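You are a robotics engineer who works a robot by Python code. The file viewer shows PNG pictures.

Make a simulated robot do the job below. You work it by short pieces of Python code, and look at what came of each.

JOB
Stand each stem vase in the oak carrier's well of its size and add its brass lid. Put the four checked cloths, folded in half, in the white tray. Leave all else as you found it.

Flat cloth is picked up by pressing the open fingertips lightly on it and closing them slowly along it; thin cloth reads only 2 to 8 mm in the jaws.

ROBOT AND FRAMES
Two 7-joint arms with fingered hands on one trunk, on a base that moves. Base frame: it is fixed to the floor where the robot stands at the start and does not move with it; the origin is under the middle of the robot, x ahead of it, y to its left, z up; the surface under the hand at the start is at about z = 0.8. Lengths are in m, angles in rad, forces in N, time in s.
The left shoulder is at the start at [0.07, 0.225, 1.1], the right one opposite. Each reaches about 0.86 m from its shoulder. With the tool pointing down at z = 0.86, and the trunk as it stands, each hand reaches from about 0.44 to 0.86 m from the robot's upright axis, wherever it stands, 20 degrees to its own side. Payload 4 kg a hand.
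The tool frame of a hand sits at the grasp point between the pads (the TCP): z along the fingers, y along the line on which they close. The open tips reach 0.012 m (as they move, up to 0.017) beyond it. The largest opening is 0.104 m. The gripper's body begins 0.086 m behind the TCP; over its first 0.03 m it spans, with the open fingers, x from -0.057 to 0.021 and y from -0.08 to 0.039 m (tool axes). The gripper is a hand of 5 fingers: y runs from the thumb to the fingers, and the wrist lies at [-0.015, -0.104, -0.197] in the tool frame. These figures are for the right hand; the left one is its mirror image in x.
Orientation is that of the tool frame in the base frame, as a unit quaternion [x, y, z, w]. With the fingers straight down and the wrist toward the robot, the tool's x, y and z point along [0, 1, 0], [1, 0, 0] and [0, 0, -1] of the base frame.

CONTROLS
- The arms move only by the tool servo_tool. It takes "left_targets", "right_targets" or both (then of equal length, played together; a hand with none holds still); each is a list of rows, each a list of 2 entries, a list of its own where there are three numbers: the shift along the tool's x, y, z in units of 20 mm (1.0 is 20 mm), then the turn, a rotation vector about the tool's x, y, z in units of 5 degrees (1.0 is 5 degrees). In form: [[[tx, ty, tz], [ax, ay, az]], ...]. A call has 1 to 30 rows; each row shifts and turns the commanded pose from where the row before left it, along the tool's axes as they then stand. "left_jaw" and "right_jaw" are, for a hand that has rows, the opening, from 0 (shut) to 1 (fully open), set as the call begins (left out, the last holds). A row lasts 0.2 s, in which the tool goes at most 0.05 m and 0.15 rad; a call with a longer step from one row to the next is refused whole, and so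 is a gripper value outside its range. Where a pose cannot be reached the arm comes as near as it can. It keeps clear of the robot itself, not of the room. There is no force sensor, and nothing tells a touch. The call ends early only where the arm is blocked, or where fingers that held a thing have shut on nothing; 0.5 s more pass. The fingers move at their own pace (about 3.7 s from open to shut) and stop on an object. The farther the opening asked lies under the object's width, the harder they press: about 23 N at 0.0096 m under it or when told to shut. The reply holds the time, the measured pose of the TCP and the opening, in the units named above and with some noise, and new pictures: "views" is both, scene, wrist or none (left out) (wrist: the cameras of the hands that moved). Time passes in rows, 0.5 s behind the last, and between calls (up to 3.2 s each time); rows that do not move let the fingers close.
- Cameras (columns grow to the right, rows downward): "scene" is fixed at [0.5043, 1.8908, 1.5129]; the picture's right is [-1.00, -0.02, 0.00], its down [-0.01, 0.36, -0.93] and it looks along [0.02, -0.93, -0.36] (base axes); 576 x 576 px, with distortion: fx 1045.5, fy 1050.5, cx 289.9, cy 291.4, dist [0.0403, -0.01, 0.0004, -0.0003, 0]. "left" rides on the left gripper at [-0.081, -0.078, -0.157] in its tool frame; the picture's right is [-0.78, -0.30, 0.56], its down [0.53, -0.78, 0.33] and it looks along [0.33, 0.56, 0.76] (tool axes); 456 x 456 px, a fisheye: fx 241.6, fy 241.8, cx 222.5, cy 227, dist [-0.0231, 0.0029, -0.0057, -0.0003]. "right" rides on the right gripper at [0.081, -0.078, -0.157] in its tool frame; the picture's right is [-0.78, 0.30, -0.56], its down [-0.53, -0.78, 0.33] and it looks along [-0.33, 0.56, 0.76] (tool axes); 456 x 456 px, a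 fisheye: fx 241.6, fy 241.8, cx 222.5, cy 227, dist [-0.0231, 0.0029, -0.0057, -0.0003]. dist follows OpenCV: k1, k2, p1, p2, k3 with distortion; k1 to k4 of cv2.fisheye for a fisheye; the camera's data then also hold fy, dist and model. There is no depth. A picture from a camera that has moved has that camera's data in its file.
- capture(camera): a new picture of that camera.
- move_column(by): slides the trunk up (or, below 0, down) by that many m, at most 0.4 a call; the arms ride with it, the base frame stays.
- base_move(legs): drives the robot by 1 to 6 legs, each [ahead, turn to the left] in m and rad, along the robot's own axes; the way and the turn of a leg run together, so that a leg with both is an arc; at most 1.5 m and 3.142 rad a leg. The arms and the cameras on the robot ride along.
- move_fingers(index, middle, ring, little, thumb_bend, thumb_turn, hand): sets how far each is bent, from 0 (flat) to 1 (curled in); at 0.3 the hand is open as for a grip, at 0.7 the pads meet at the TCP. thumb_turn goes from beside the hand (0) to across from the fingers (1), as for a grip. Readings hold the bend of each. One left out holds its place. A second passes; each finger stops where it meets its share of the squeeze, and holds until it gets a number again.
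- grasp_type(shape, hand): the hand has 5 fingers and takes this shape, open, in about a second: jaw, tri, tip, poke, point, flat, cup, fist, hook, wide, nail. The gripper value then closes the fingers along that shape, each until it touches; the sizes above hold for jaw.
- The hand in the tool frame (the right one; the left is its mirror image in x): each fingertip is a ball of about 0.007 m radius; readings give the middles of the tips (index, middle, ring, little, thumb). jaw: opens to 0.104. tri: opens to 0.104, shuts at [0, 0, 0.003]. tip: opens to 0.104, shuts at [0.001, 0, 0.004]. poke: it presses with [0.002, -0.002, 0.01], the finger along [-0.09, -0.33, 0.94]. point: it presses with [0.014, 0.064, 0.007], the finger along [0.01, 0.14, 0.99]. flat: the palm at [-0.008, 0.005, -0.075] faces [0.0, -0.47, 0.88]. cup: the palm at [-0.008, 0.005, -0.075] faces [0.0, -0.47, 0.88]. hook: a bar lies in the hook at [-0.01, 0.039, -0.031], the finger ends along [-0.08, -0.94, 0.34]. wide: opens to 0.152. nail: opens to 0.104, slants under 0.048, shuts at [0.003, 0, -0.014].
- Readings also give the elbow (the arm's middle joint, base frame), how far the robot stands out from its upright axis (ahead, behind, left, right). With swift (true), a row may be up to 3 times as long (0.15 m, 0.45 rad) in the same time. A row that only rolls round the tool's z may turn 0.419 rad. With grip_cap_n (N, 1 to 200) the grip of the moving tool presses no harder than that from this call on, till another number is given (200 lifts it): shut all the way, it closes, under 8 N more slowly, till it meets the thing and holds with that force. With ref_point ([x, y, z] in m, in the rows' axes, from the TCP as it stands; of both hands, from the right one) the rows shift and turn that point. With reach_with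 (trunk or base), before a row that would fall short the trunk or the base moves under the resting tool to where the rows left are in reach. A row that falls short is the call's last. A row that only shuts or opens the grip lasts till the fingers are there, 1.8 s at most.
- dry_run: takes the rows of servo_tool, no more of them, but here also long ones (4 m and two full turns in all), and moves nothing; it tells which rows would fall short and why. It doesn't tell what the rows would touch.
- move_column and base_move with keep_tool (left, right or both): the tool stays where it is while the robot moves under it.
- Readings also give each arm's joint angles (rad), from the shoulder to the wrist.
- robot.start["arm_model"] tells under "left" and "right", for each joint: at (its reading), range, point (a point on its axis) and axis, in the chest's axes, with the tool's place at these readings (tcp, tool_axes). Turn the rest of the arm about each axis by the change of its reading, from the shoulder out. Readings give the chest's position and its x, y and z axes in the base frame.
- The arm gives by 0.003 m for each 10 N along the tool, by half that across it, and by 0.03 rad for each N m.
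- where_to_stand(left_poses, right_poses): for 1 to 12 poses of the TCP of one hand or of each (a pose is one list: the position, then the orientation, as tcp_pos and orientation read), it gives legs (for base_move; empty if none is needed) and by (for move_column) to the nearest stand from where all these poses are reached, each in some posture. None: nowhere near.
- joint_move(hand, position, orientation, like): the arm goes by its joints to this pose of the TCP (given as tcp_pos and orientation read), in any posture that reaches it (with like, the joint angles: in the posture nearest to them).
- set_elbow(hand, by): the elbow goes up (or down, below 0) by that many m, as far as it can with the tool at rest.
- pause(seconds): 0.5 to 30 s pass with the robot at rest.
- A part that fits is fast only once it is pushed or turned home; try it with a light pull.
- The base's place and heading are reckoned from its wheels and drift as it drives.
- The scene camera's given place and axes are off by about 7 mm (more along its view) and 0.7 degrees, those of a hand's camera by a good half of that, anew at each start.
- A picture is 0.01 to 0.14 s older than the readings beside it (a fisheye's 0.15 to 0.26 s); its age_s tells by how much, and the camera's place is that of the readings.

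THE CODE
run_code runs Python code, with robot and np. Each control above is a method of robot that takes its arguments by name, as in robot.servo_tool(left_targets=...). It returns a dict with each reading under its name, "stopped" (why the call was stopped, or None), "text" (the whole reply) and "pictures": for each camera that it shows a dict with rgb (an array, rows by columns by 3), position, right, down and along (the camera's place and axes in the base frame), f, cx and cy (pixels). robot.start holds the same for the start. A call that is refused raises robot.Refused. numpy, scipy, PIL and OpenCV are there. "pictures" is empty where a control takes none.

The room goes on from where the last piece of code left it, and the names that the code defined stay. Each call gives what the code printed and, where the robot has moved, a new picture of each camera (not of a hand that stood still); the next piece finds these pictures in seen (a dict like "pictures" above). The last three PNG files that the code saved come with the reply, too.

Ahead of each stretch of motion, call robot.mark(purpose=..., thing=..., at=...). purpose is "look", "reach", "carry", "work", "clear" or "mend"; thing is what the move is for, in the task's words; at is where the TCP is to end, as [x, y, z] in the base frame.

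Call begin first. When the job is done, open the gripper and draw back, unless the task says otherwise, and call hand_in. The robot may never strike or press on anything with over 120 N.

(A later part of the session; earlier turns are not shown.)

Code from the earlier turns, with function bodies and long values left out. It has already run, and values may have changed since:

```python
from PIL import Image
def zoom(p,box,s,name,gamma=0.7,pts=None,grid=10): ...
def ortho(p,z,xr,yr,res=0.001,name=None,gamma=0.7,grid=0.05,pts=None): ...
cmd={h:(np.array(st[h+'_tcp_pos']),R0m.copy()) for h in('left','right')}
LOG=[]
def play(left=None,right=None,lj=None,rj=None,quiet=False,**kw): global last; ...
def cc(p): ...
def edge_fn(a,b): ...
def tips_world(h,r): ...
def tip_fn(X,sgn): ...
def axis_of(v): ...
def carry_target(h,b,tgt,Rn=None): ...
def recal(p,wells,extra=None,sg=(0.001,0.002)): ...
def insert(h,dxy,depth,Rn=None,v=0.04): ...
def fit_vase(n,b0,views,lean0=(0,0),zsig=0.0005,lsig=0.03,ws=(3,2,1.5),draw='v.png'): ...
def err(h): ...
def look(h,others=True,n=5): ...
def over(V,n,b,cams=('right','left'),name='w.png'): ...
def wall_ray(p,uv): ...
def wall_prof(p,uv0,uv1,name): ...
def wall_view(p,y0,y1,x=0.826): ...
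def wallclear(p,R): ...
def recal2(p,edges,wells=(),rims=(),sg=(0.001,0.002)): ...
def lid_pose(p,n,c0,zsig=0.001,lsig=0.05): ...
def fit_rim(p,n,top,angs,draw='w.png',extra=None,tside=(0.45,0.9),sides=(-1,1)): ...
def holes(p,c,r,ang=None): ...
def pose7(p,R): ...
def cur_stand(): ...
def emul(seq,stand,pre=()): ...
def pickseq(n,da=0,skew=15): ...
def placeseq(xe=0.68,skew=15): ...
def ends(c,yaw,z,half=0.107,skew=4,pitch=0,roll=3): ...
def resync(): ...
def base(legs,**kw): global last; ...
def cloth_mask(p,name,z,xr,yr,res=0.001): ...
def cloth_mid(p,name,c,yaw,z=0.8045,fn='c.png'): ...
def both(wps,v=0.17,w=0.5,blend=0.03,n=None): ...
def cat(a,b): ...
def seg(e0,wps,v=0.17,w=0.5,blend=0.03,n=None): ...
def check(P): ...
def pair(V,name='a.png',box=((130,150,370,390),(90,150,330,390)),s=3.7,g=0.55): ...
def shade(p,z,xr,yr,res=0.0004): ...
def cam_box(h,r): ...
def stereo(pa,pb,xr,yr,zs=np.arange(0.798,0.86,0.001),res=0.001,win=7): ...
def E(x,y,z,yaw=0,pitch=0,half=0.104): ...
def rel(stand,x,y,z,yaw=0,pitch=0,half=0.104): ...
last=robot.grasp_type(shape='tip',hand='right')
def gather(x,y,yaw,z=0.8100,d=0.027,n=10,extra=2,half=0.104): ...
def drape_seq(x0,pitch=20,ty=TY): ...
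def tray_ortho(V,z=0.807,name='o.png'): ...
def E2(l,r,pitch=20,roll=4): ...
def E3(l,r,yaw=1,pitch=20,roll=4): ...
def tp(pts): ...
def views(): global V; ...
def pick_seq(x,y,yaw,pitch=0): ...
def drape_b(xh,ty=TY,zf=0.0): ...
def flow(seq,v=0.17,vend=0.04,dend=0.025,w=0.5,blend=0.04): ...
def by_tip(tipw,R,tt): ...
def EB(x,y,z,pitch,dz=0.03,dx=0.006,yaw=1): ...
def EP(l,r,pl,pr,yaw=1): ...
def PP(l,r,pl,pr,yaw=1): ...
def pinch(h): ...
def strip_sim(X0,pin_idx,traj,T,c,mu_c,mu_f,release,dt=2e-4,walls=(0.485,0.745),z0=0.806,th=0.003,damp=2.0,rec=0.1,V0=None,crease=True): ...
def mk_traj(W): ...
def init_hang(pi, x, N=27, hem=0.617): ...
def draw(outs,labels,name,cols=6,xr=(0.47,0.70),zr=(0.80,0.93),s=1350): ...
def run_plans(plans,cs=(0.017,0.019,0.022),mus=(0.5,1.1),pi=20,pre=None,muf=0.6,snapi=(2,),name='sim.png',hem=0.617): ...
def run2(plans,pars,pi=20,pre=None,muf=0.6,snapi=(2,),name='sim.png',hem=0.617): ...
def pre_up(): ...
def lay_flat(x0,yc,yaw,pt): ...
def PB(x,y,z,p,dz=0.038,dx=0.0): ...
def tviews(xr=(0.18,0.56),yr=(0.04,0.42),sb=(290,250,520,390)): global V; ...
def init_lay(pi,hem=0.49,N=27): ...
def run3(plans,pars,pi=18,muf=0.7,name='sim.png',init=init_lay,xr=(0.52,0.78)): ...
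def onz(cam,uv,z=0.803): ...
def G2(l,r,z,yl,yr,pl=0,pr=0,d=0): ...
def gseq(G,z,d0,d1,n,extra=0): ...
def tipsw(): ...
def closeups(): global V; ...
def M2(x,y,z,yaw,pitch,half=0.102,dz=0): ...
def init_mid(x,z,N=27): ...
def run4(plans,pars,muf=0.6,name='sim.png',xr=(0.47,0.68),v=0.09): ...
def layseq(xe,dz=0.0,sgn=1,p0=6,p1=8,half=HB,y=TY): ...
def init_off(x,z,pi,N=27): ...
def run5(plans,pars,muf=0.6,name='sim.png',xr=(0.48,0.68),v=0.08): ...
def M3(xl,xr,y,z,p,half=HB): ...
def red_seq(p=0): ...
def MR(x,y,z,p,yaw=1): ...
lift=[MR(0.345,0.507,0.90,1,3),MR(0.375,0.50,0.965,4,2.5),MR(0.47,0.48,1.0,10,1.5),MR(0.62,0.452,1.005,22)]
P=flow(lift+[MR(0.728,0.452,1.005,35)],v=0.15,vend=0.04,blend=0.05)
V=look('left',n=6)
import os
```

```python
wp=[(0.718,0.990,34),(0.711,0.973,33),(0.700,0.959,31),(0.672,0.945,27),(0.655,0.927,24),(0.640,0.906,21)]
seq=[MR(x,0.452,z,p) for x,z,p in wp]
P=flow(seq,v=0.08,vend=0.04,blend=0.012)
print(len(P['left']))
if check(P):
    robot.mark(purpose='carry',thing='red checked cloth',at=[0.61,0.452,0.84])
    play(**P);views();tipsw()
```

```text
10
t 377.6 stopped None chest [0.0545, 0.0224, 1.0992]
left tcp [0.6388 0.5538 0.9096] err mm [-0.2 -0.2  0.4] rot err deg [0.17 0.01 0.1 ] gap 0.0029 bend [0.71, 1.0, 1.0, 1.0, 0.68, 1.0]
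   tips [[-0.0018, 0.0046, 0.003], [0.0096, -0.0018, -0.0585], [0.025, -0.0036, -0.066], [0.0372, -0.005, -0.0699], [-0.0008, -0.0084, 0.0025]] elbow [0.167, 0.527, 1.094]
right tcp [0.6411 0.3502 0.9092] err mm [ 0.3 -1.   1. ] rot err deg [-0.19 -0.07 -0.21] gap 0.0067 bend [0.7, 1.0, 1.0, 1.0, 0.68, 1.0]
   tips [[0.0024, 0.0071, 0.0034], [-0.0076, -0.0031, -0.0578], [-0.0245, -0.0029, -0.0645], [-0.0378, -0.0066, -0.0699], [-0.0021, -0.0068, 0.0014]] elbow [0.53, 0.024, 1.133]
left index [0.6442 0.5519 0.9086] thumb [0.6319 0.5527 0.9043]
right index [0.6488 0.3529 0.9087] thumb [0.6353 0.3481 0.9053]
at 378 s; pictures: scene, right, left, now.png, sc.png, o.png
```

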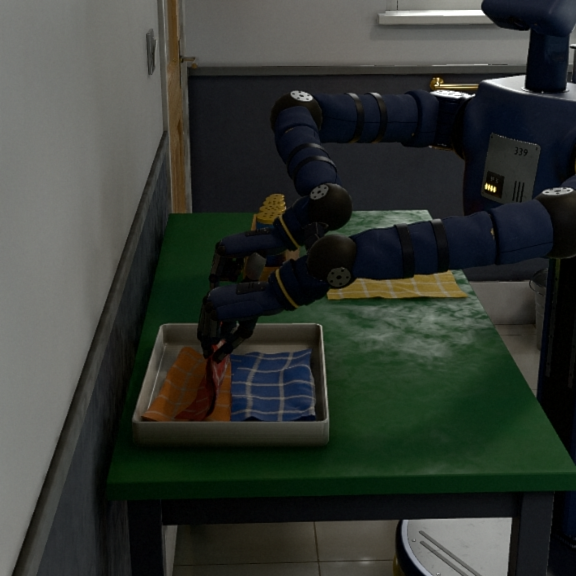

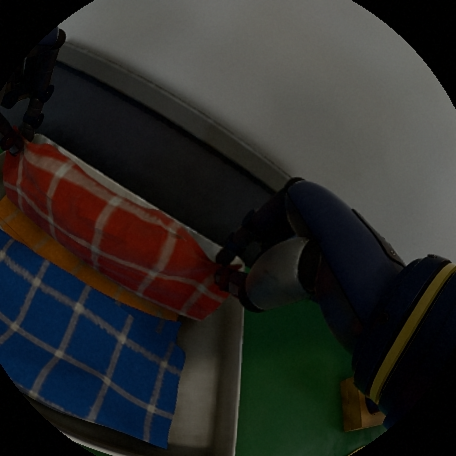

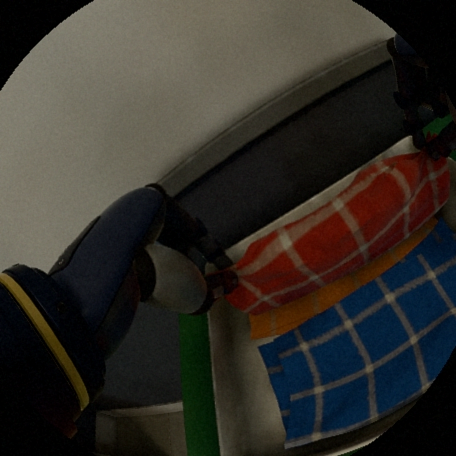

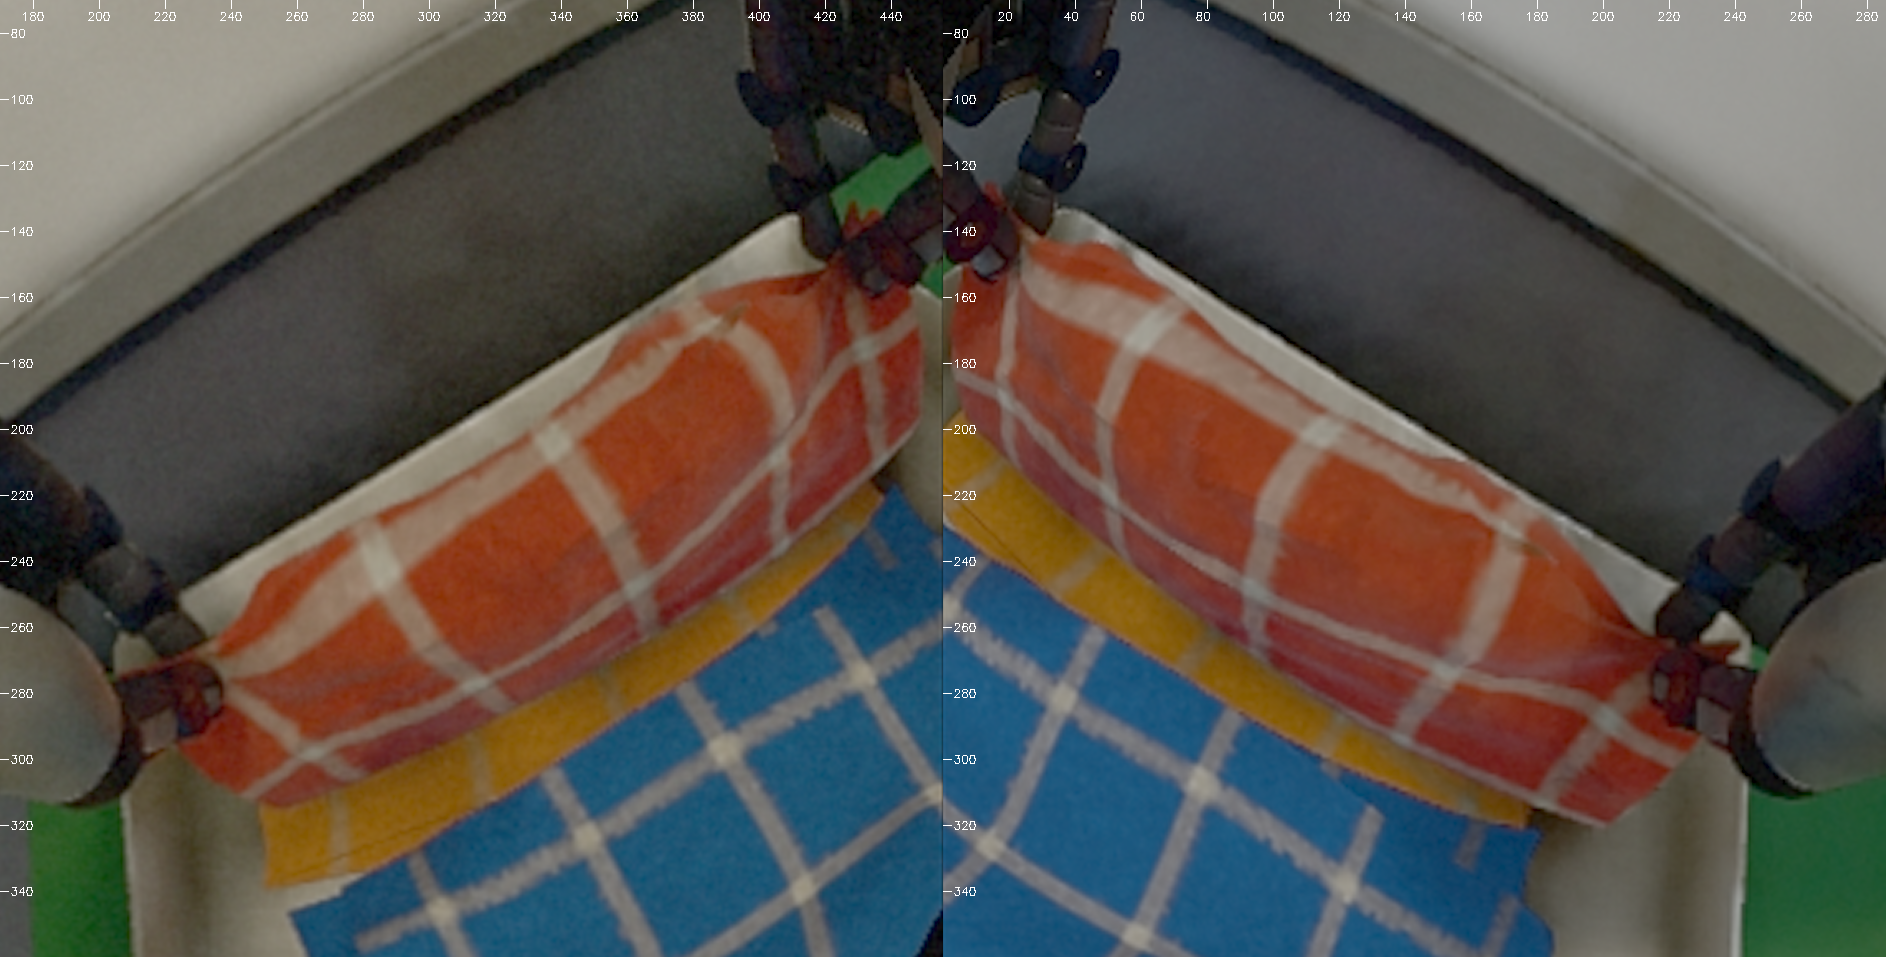

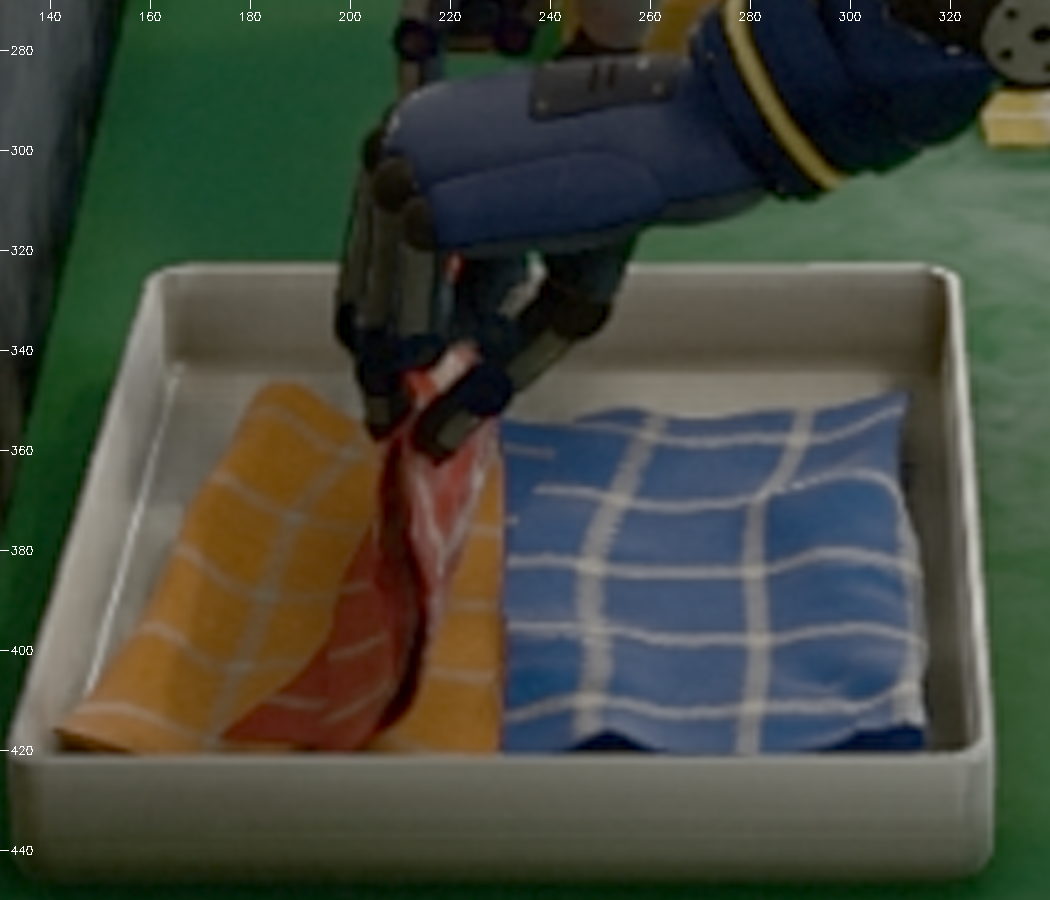

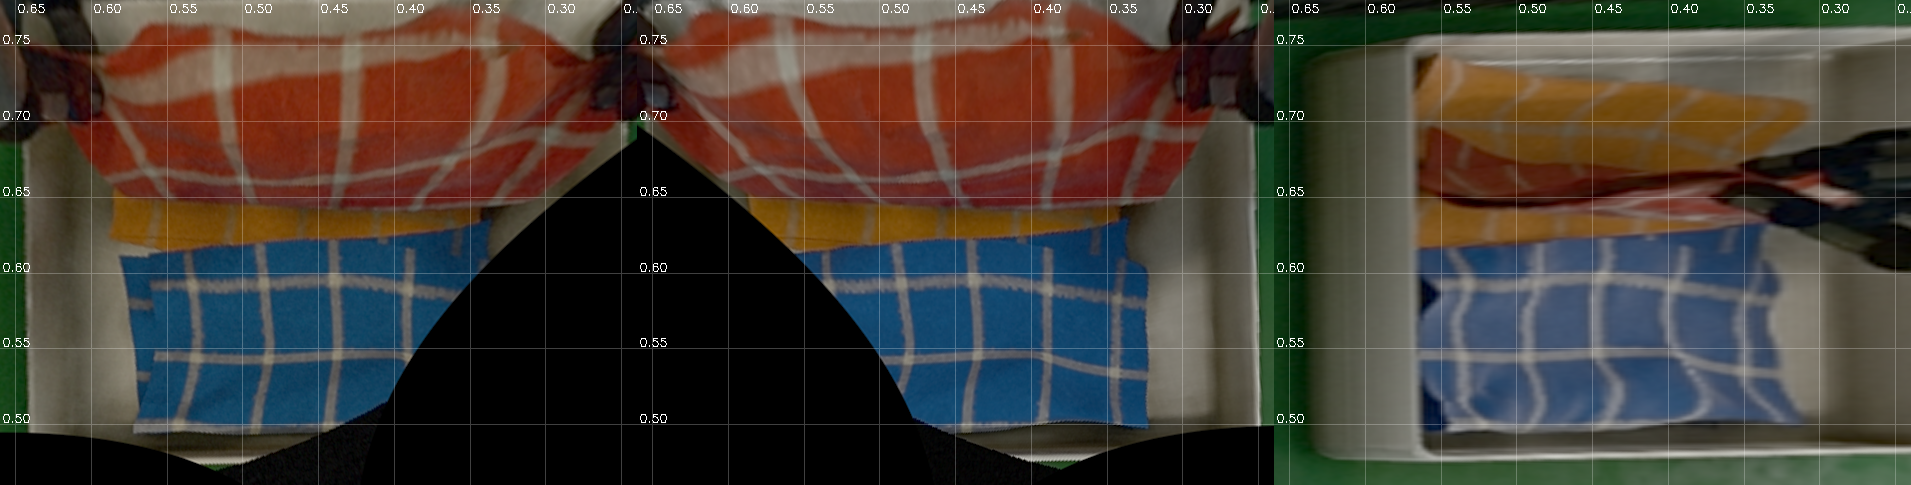

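```python
wp=[(0.613,0.884,15),(0.589,0.861,8),(0.574,0.842,3)]
seq=[MR(x,0.452,z,p) for x,z,p in wp]
P=flow(seq,v=0.08,vend=0.03,blend=0.012)
print(len(P['left']))
if check(P):
    play(**P);views();tipsw()
```

```text
8
t 379.7 stopped None chest [0.0544, 0.0225, 1.0988]
left tcp [0.5738 0.5538 0.8449] err mm [-0.2 -0.2  0.2] rot err deg [ 0.08 -0.2   0.17] gap 0.0028 bend [0.7, 1.0, 1.0, 1.0, 0.68, 1.0]
   tips [[-0.0018, 0.0046, 0.003], [0.0096, -0.0018, -0.0585], [0.025, -0.0036, -0.066], [0.0372, -0.005, -0.0699], [-0.0008, -0.0084, 0.0025]] elbow [0.158, 0.532, 1.101]
right tcp [0.5762 0.3507 0.8455] err mm [ 0.7 -0.5  1.1] rot err deg [-0.05 -0.19 -0.22] gap 0.0066 bend [0.7, 1.0, 1.0, 1.0, 0.68, 1.0]
   tips [[0.0024, 0.0071, 0.0034], [-0.0076, -0.0031, -0.0578], [-0.0245, -0.0029, -0.0645], [-0.0378, -0.0066, -0.0699], [-0.0021, -0.0068, 0.0014]] elbow [0.531, 0.024, 1.097]
left index [0.5786 0.5519 0.8423] thumb [0.5656 0.5527 0.842 ]
right index [0.5834 0.3534 0.8427] thumb [0.5695 0.3486 0.8436]
at 380 s; pictures: scene, right, left, now.png, sc.png, o.png
```

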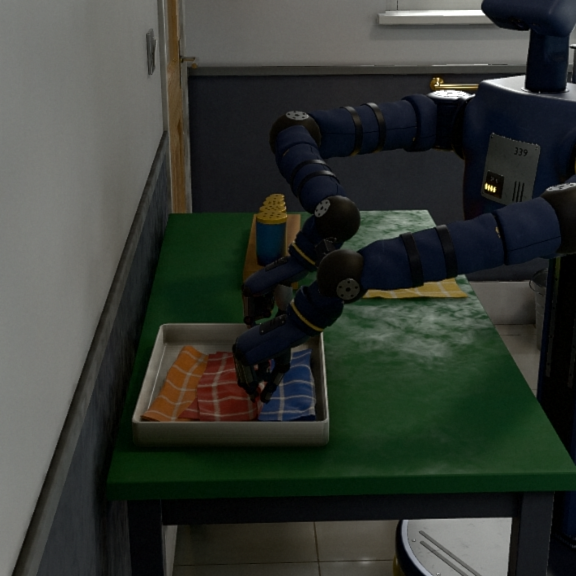

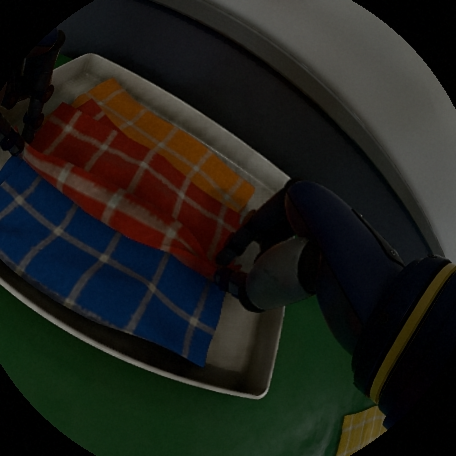

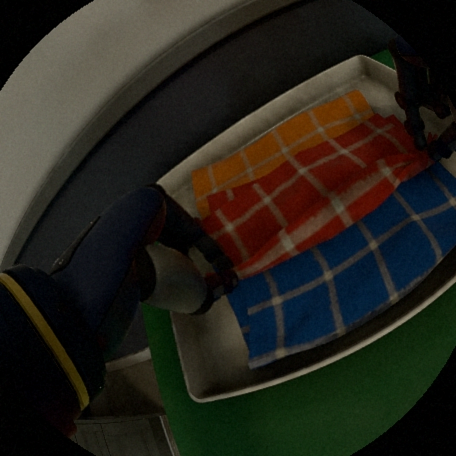

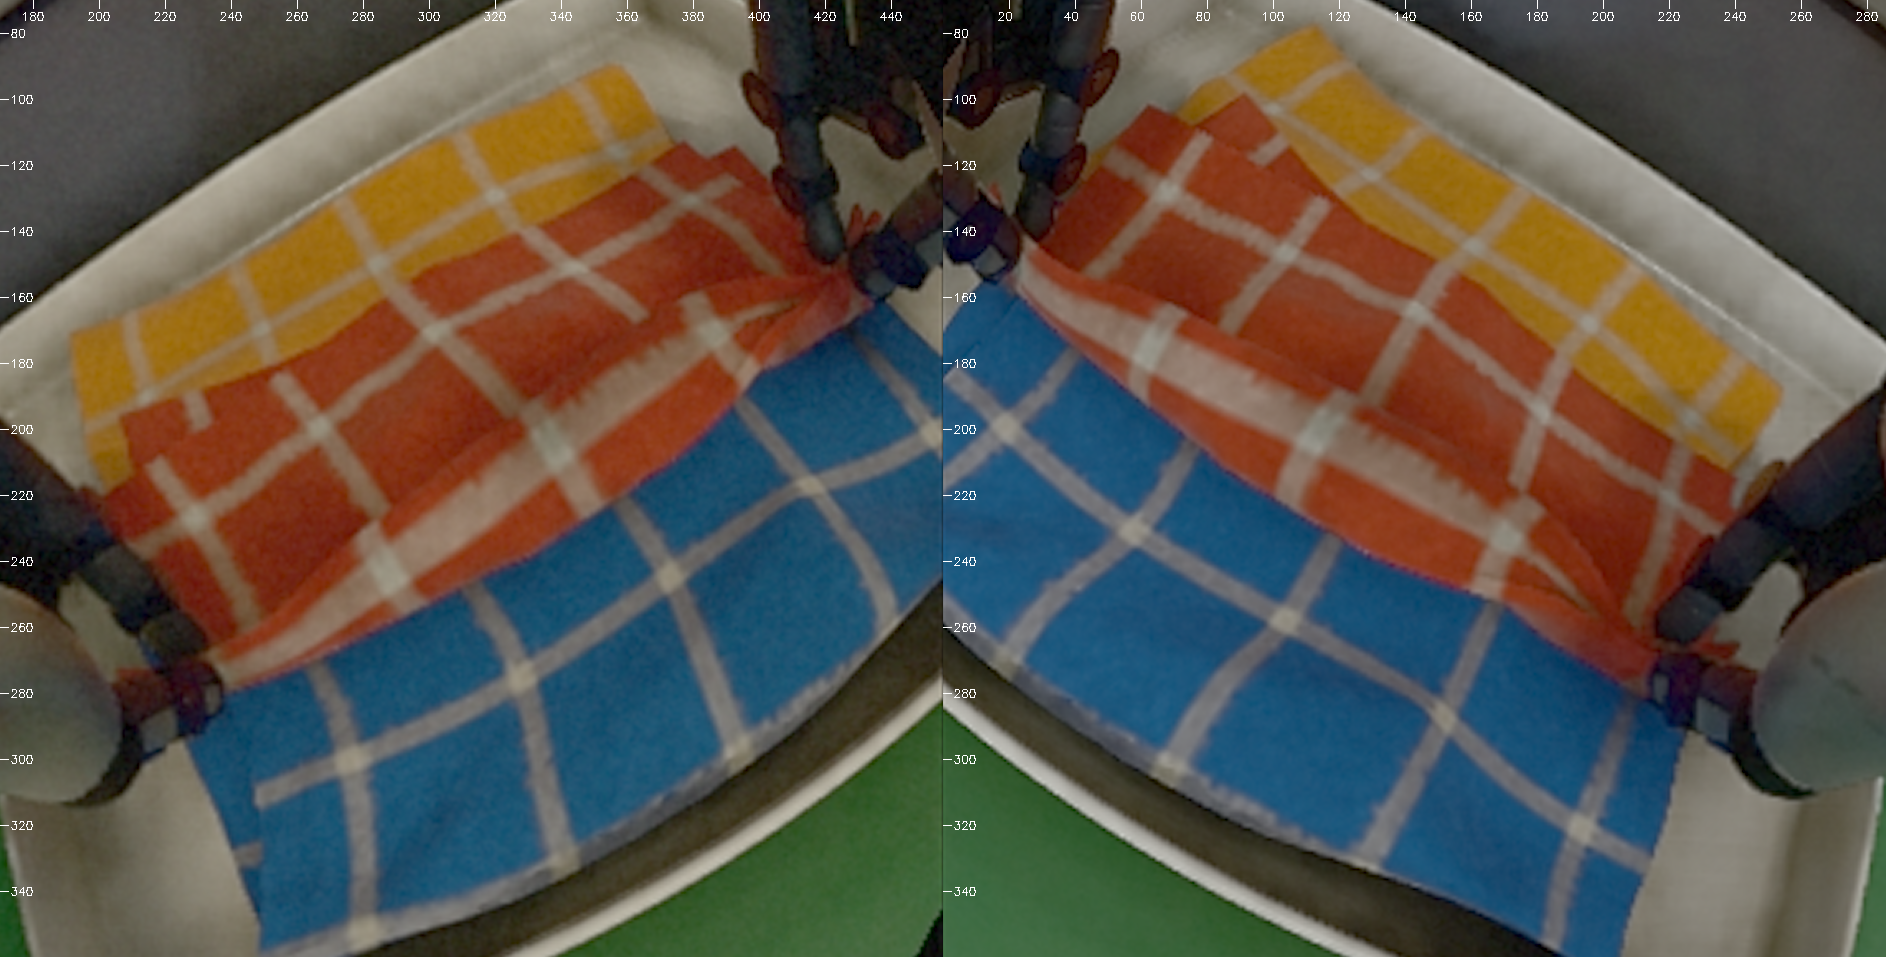

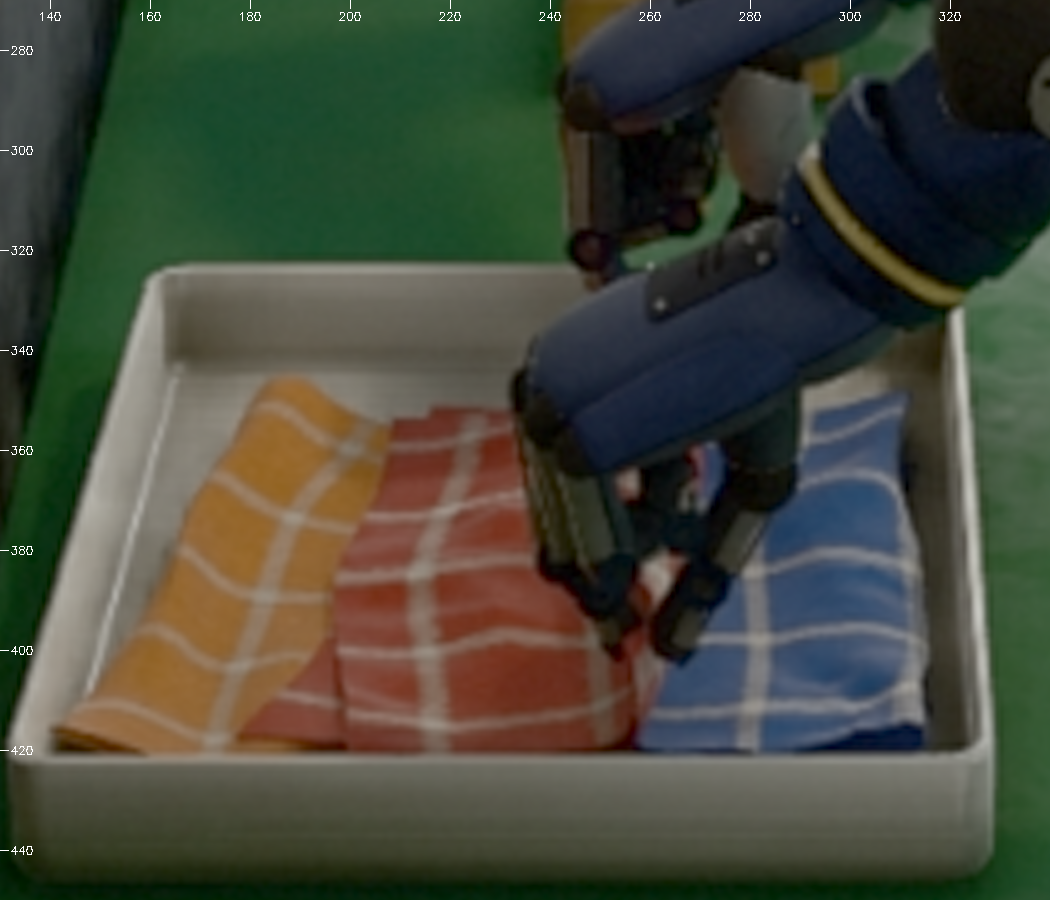

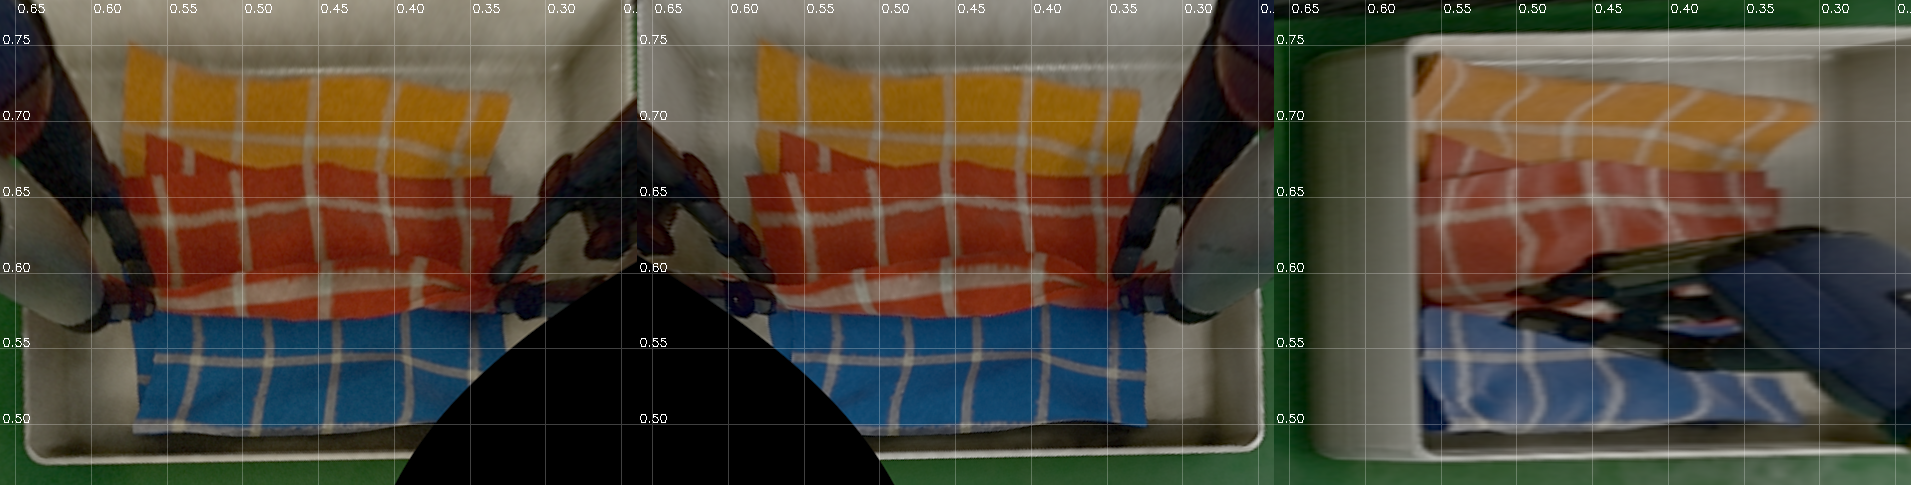

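```python
wp=[(0.562,0.834,1),(0.553,0.830,0)]
seq=[MR(x,0.452,z,p) for x,z,p in wp]
P=flow(seq,v=0.06,vend=0.03,blend=0.008)
print(len(P['left']),check(P))
G=dict(l=(0.343,0.037),r=(0.353,-0.169),yl=3,yr=3,pl=0.2,pr=0.6)
sq=[G2(z=(0.93,0.93),**G),G2(z=(0.84,0.84),**G),G2(z=(0.8108,0.8108),**G),G2(z=(0.8108,0.8108),d=0.03,**G),G2(z=(1.0,1.0),**G)]
for st in [(-0.046,-0.043,0,1.10),(-0.05,-0.009,0,1.10),(-0.08,-0.066,3,1.10),(-0.013,-0.021,0,1.10),(-0.03,-0.033,-5,1.10)]:
    print(st,emul(sq,st))
```

```text
4 True
(-0.046, -0.043, 0, 1.1) left hand would fall short: row 5 (row 5: joint 4 at its end (1 is at the shoulder); short by 0.168 m and 0.0 rad; another posture of the arm reaches the last pose; with  | right hand would fall short: row 2, 4, 5 (row 2: joint 4 at its end (1 is at the shoulder); short by 0.09 m and 0.0 rad; another posture of the arm reaches the last pose;
(-0.05, -0.009, 0, 1.1) right hand would fall short: row 1, 2, 4, 5 (row 1: joint 4 at its end (1 is at the shoulder); short by 0.008 m and 0.017 rad; another posture of the arm reaches the last
(-0.08, -0.066, 3, 1.1) OK
(-0.013, -0.021, 0, 1.1) left hand would fall short: row 1, 2, 4, 5 (row 1: joint 4 at its end (1 is at the shoulder); short by 0.01 m and 0.017 rad; another posture of the arm reaches the last p | right hand would fall short: row 1, 2, 3, 4, 5 (row 1: joint 4 at its end (1 is at the shoulder); short by 0.045 m and 0.087 rad; the last pose is in reach with the trunk
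(-0.03, -0.033, -5, 1.1) left hand would fall short: row 1, 2, 3, 4, 5 (row 1: joint 4 at its end (1 is at the shoulder); short by 0.027 m and 0.052 rad; another posture of the arm reaches the la | right hand would fall short: row 4, 5 (row 4: joint 4 at its end (1 is at the shoulder); short by 0.011 m and 0.0 rad; another posture of the arm reaches the last pose; w
at 380 s; pictures: scene
```

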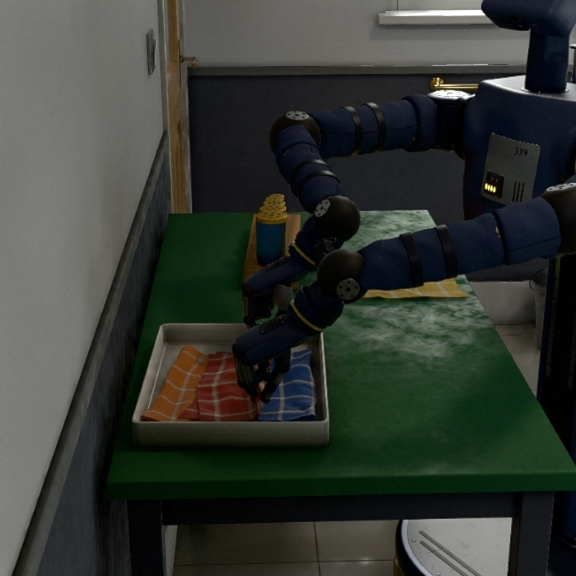

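```python
play(**P,quiet=True)
robot.mark(purpose='clear',thing='red checked cloth',at=[0.55,0.452,0.92])
e0={h:cmd[h] for h in cmd}
def up(dx,dz): return {h:(e0[h][0]+[dx,0,dz],e0[h][1]) for h in e0}
s=[up(0,0.001),up(-0.001,0.003),up(-0.002,0.006),up(-0.003,0.012),up(-0.004,0.024),up(-0.005,0.045),up(-0.006,0.07),up(-0.006,0.085)]
P={h:[e[h] for e in s] for h in e0}
if check(P):
    play(**P,lj=0.46,rj=0.46);views();tipsw()
```

```text
t 383.1 stopped None chest [0.0545, 0.0224, 1.1008]
left tcp [0.5474 0.5539 0.9186] err mm [ 0.3 -0.1  0.9] rot err deg [ 0.03 -0.2   0.22] gap 0.0475 bend [0.5, 0.93, 0.95, 0.96, 0.52, 1.0]
   tips [[0.0008, 0.0313, 0.0041], [0.0092, -0.0038, -0.048], [0.0246, -0.0072, -0.055], [0.0359, -0.0083, -0.0617], [-0.0002, -0.0317, 0.0026]] elbow [0.136, 0.54, 1.15]
right tcp [0.5495 0.3505 0.9186] err mm [ 0.9 -0.7  1.2] rot err deg [-0.11  0.13 -0.18] gap 0.0477 bend [0.51, 0.93, 0.95, 0.96, 0.52, 1.0]
   tips [[0.0, 0.0309, 0.0037], [-0.0081, -0.004, -0.0479], [-0.0251, -0.0069, -0.0565], [-0.037, -0.0082, -0.0617], [0.0002, -0.0322, 0.003]] elbow [0.53, 0.022, 1.136]
left index [0.5787 0.5551 0.9146] thumb [0.5157 0.5528 0.9159]
right index [0.5804 0.3512 0.9148] thumb [0.5173 0.3504 0.9157]
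at 383 s; pictures: scene, right, left, now.png, sc.png, o.png
```

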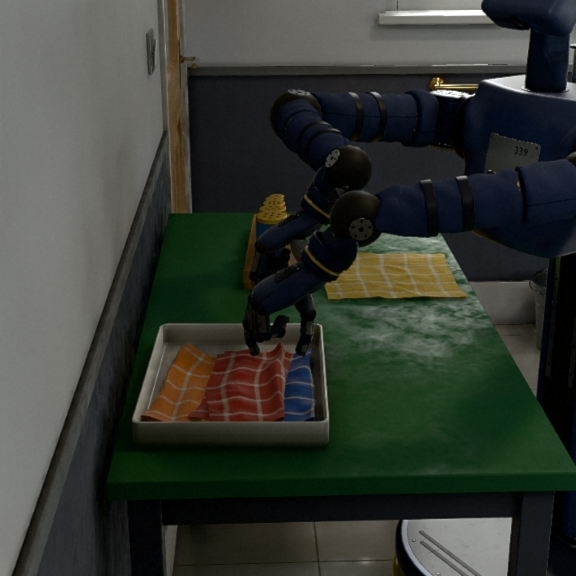

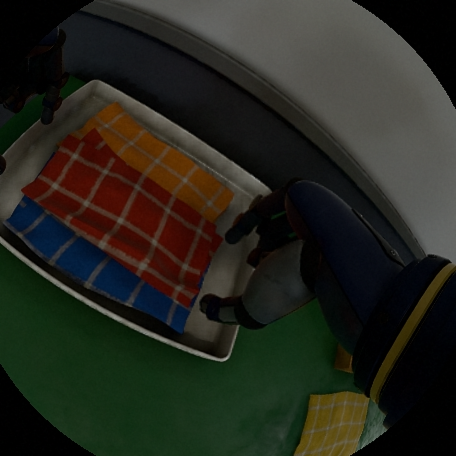

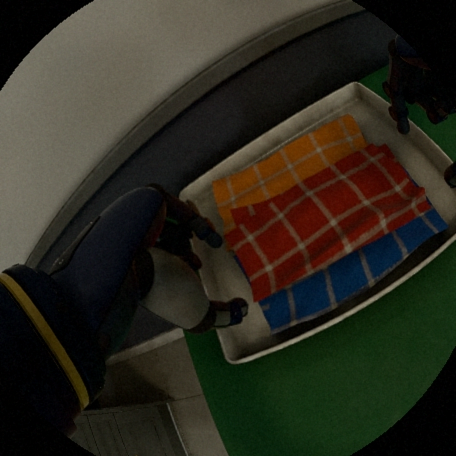

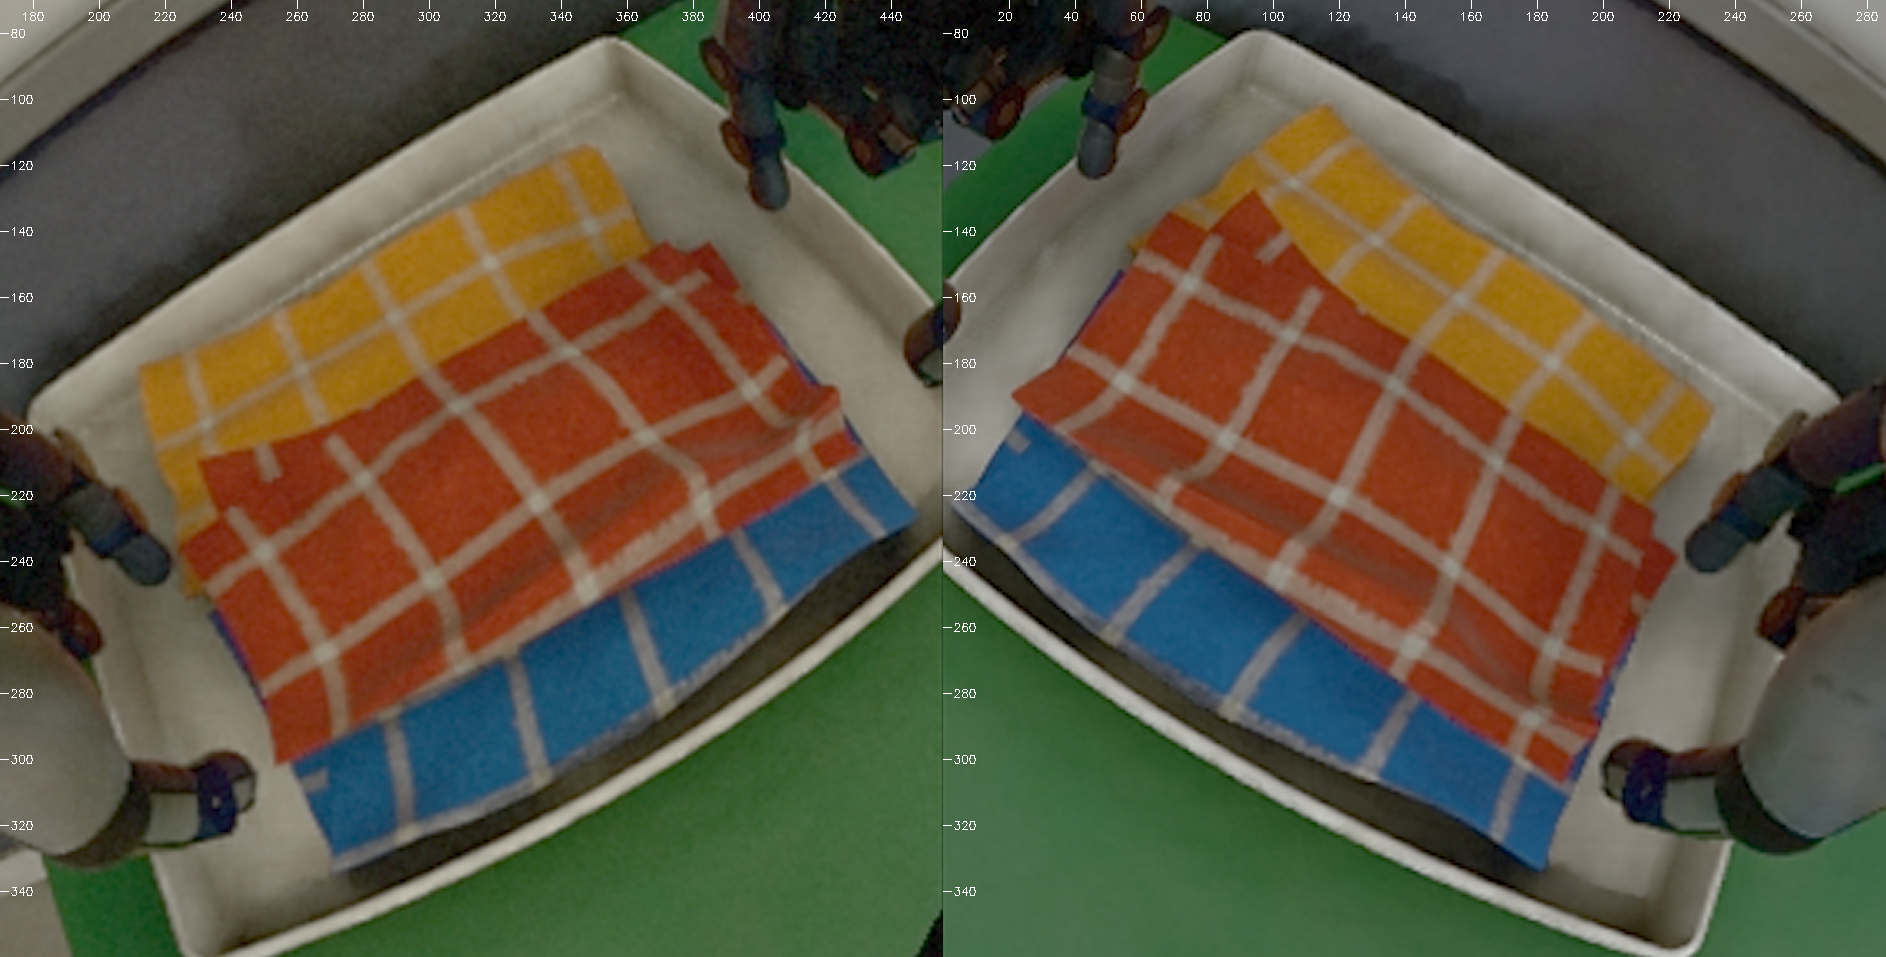

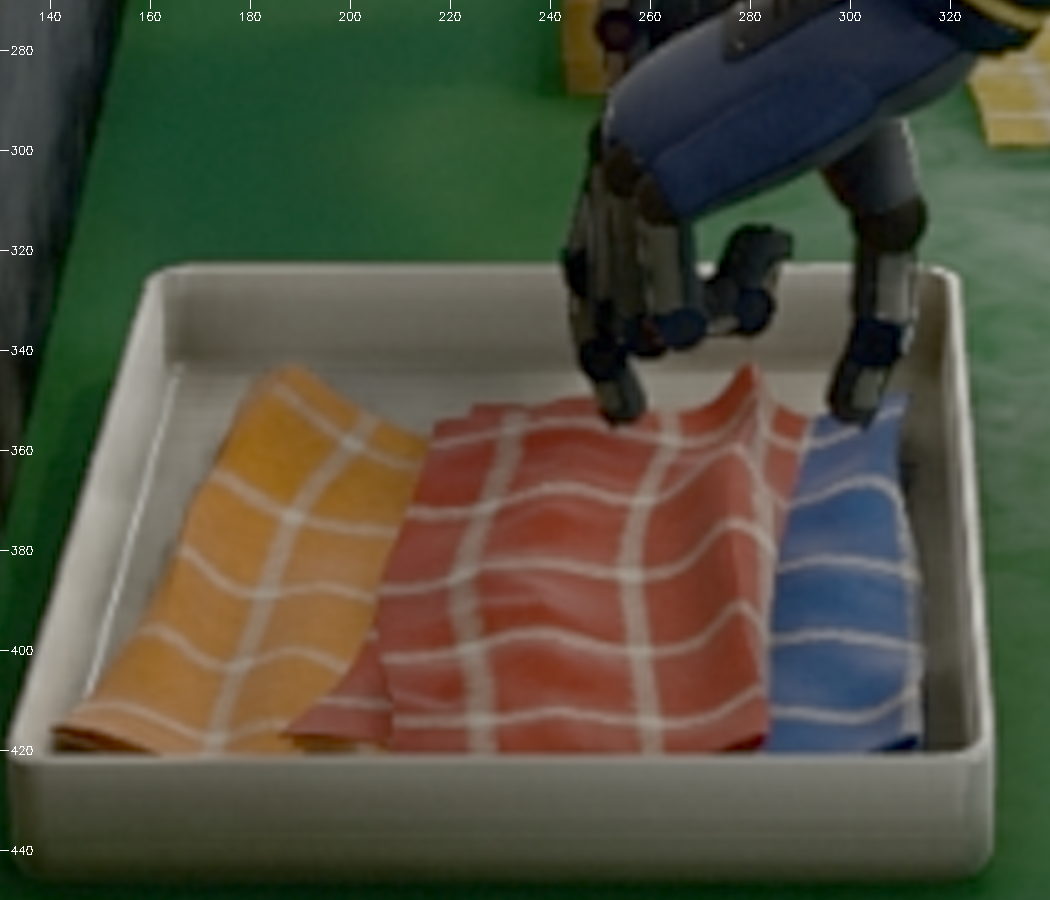

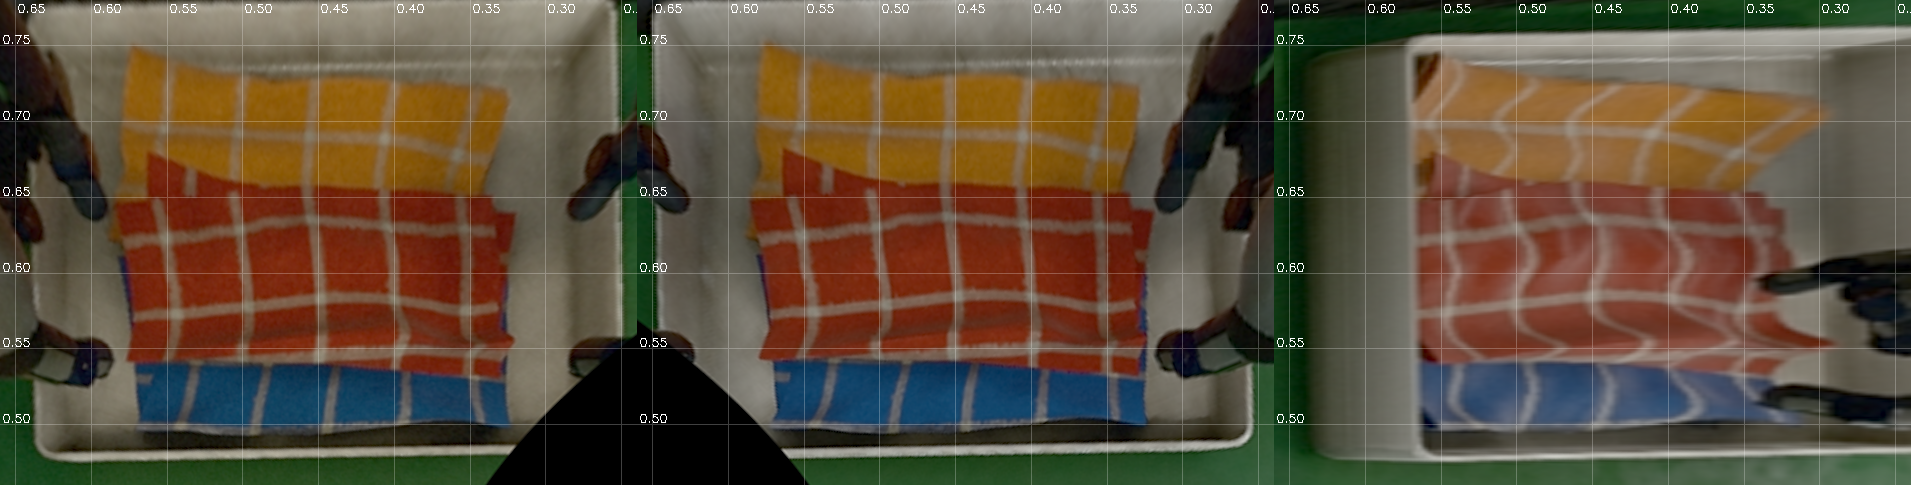

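```python
print(sorted({(round(l['chest position'][0],2),round(l['chest position'][1],2)) for l in LOG}), last['stands out'])
Image.fromarray(np.hstack([ortho(cc(V[k]),0.803,(0.16,0.54),(-0.25,0.13),0.0006,None,0.5) for k in('right','scene')])).save('o.png')
Image.fromarray(np.hstack([np.clip(255*(V[k]['rgb']/255.)**0.5,0,255).astype(np.uint8) for k in('left','right')])).resize((1824,912),Image.BICUBIC).save('raw.png')
for st in [(-0.084,-0.0225,3,1.10),(-0.079,-0.066,3,1.10),(-0.07,-0.06,3,1.10),(-0.10,-0.03,0,1.10),(-0.10,-0.03,-4,1.10),(-0.09,-0.025,-4,1.10)]:
    print(st,emul(sq,st))
```

```text
[(0.0, 0.0), (0.05, 0.02)] [0.76, 0.27, 0.46, 0.33]
(-0.084, -0.0225, 3, 1.1) OK
(-0.079, -0.066, 3, 1.1) OK
(-0.07, -0.06, 3, 1.1) right hand would fall short: row 5 (row 5: joint 4 at its end (1 is at the shoulder); short by 0.18 m and 0.0 rad; another posture of the arm reaches the last pose; with 
(-0.1, -0.03, 0, 1.1) OK
(-0.1, -0.03, -4, 1.1) OK
(-0.09, -0.025, -4, 1.1) OK
at 383 s; pictures: scene, o.png, raw.png
```

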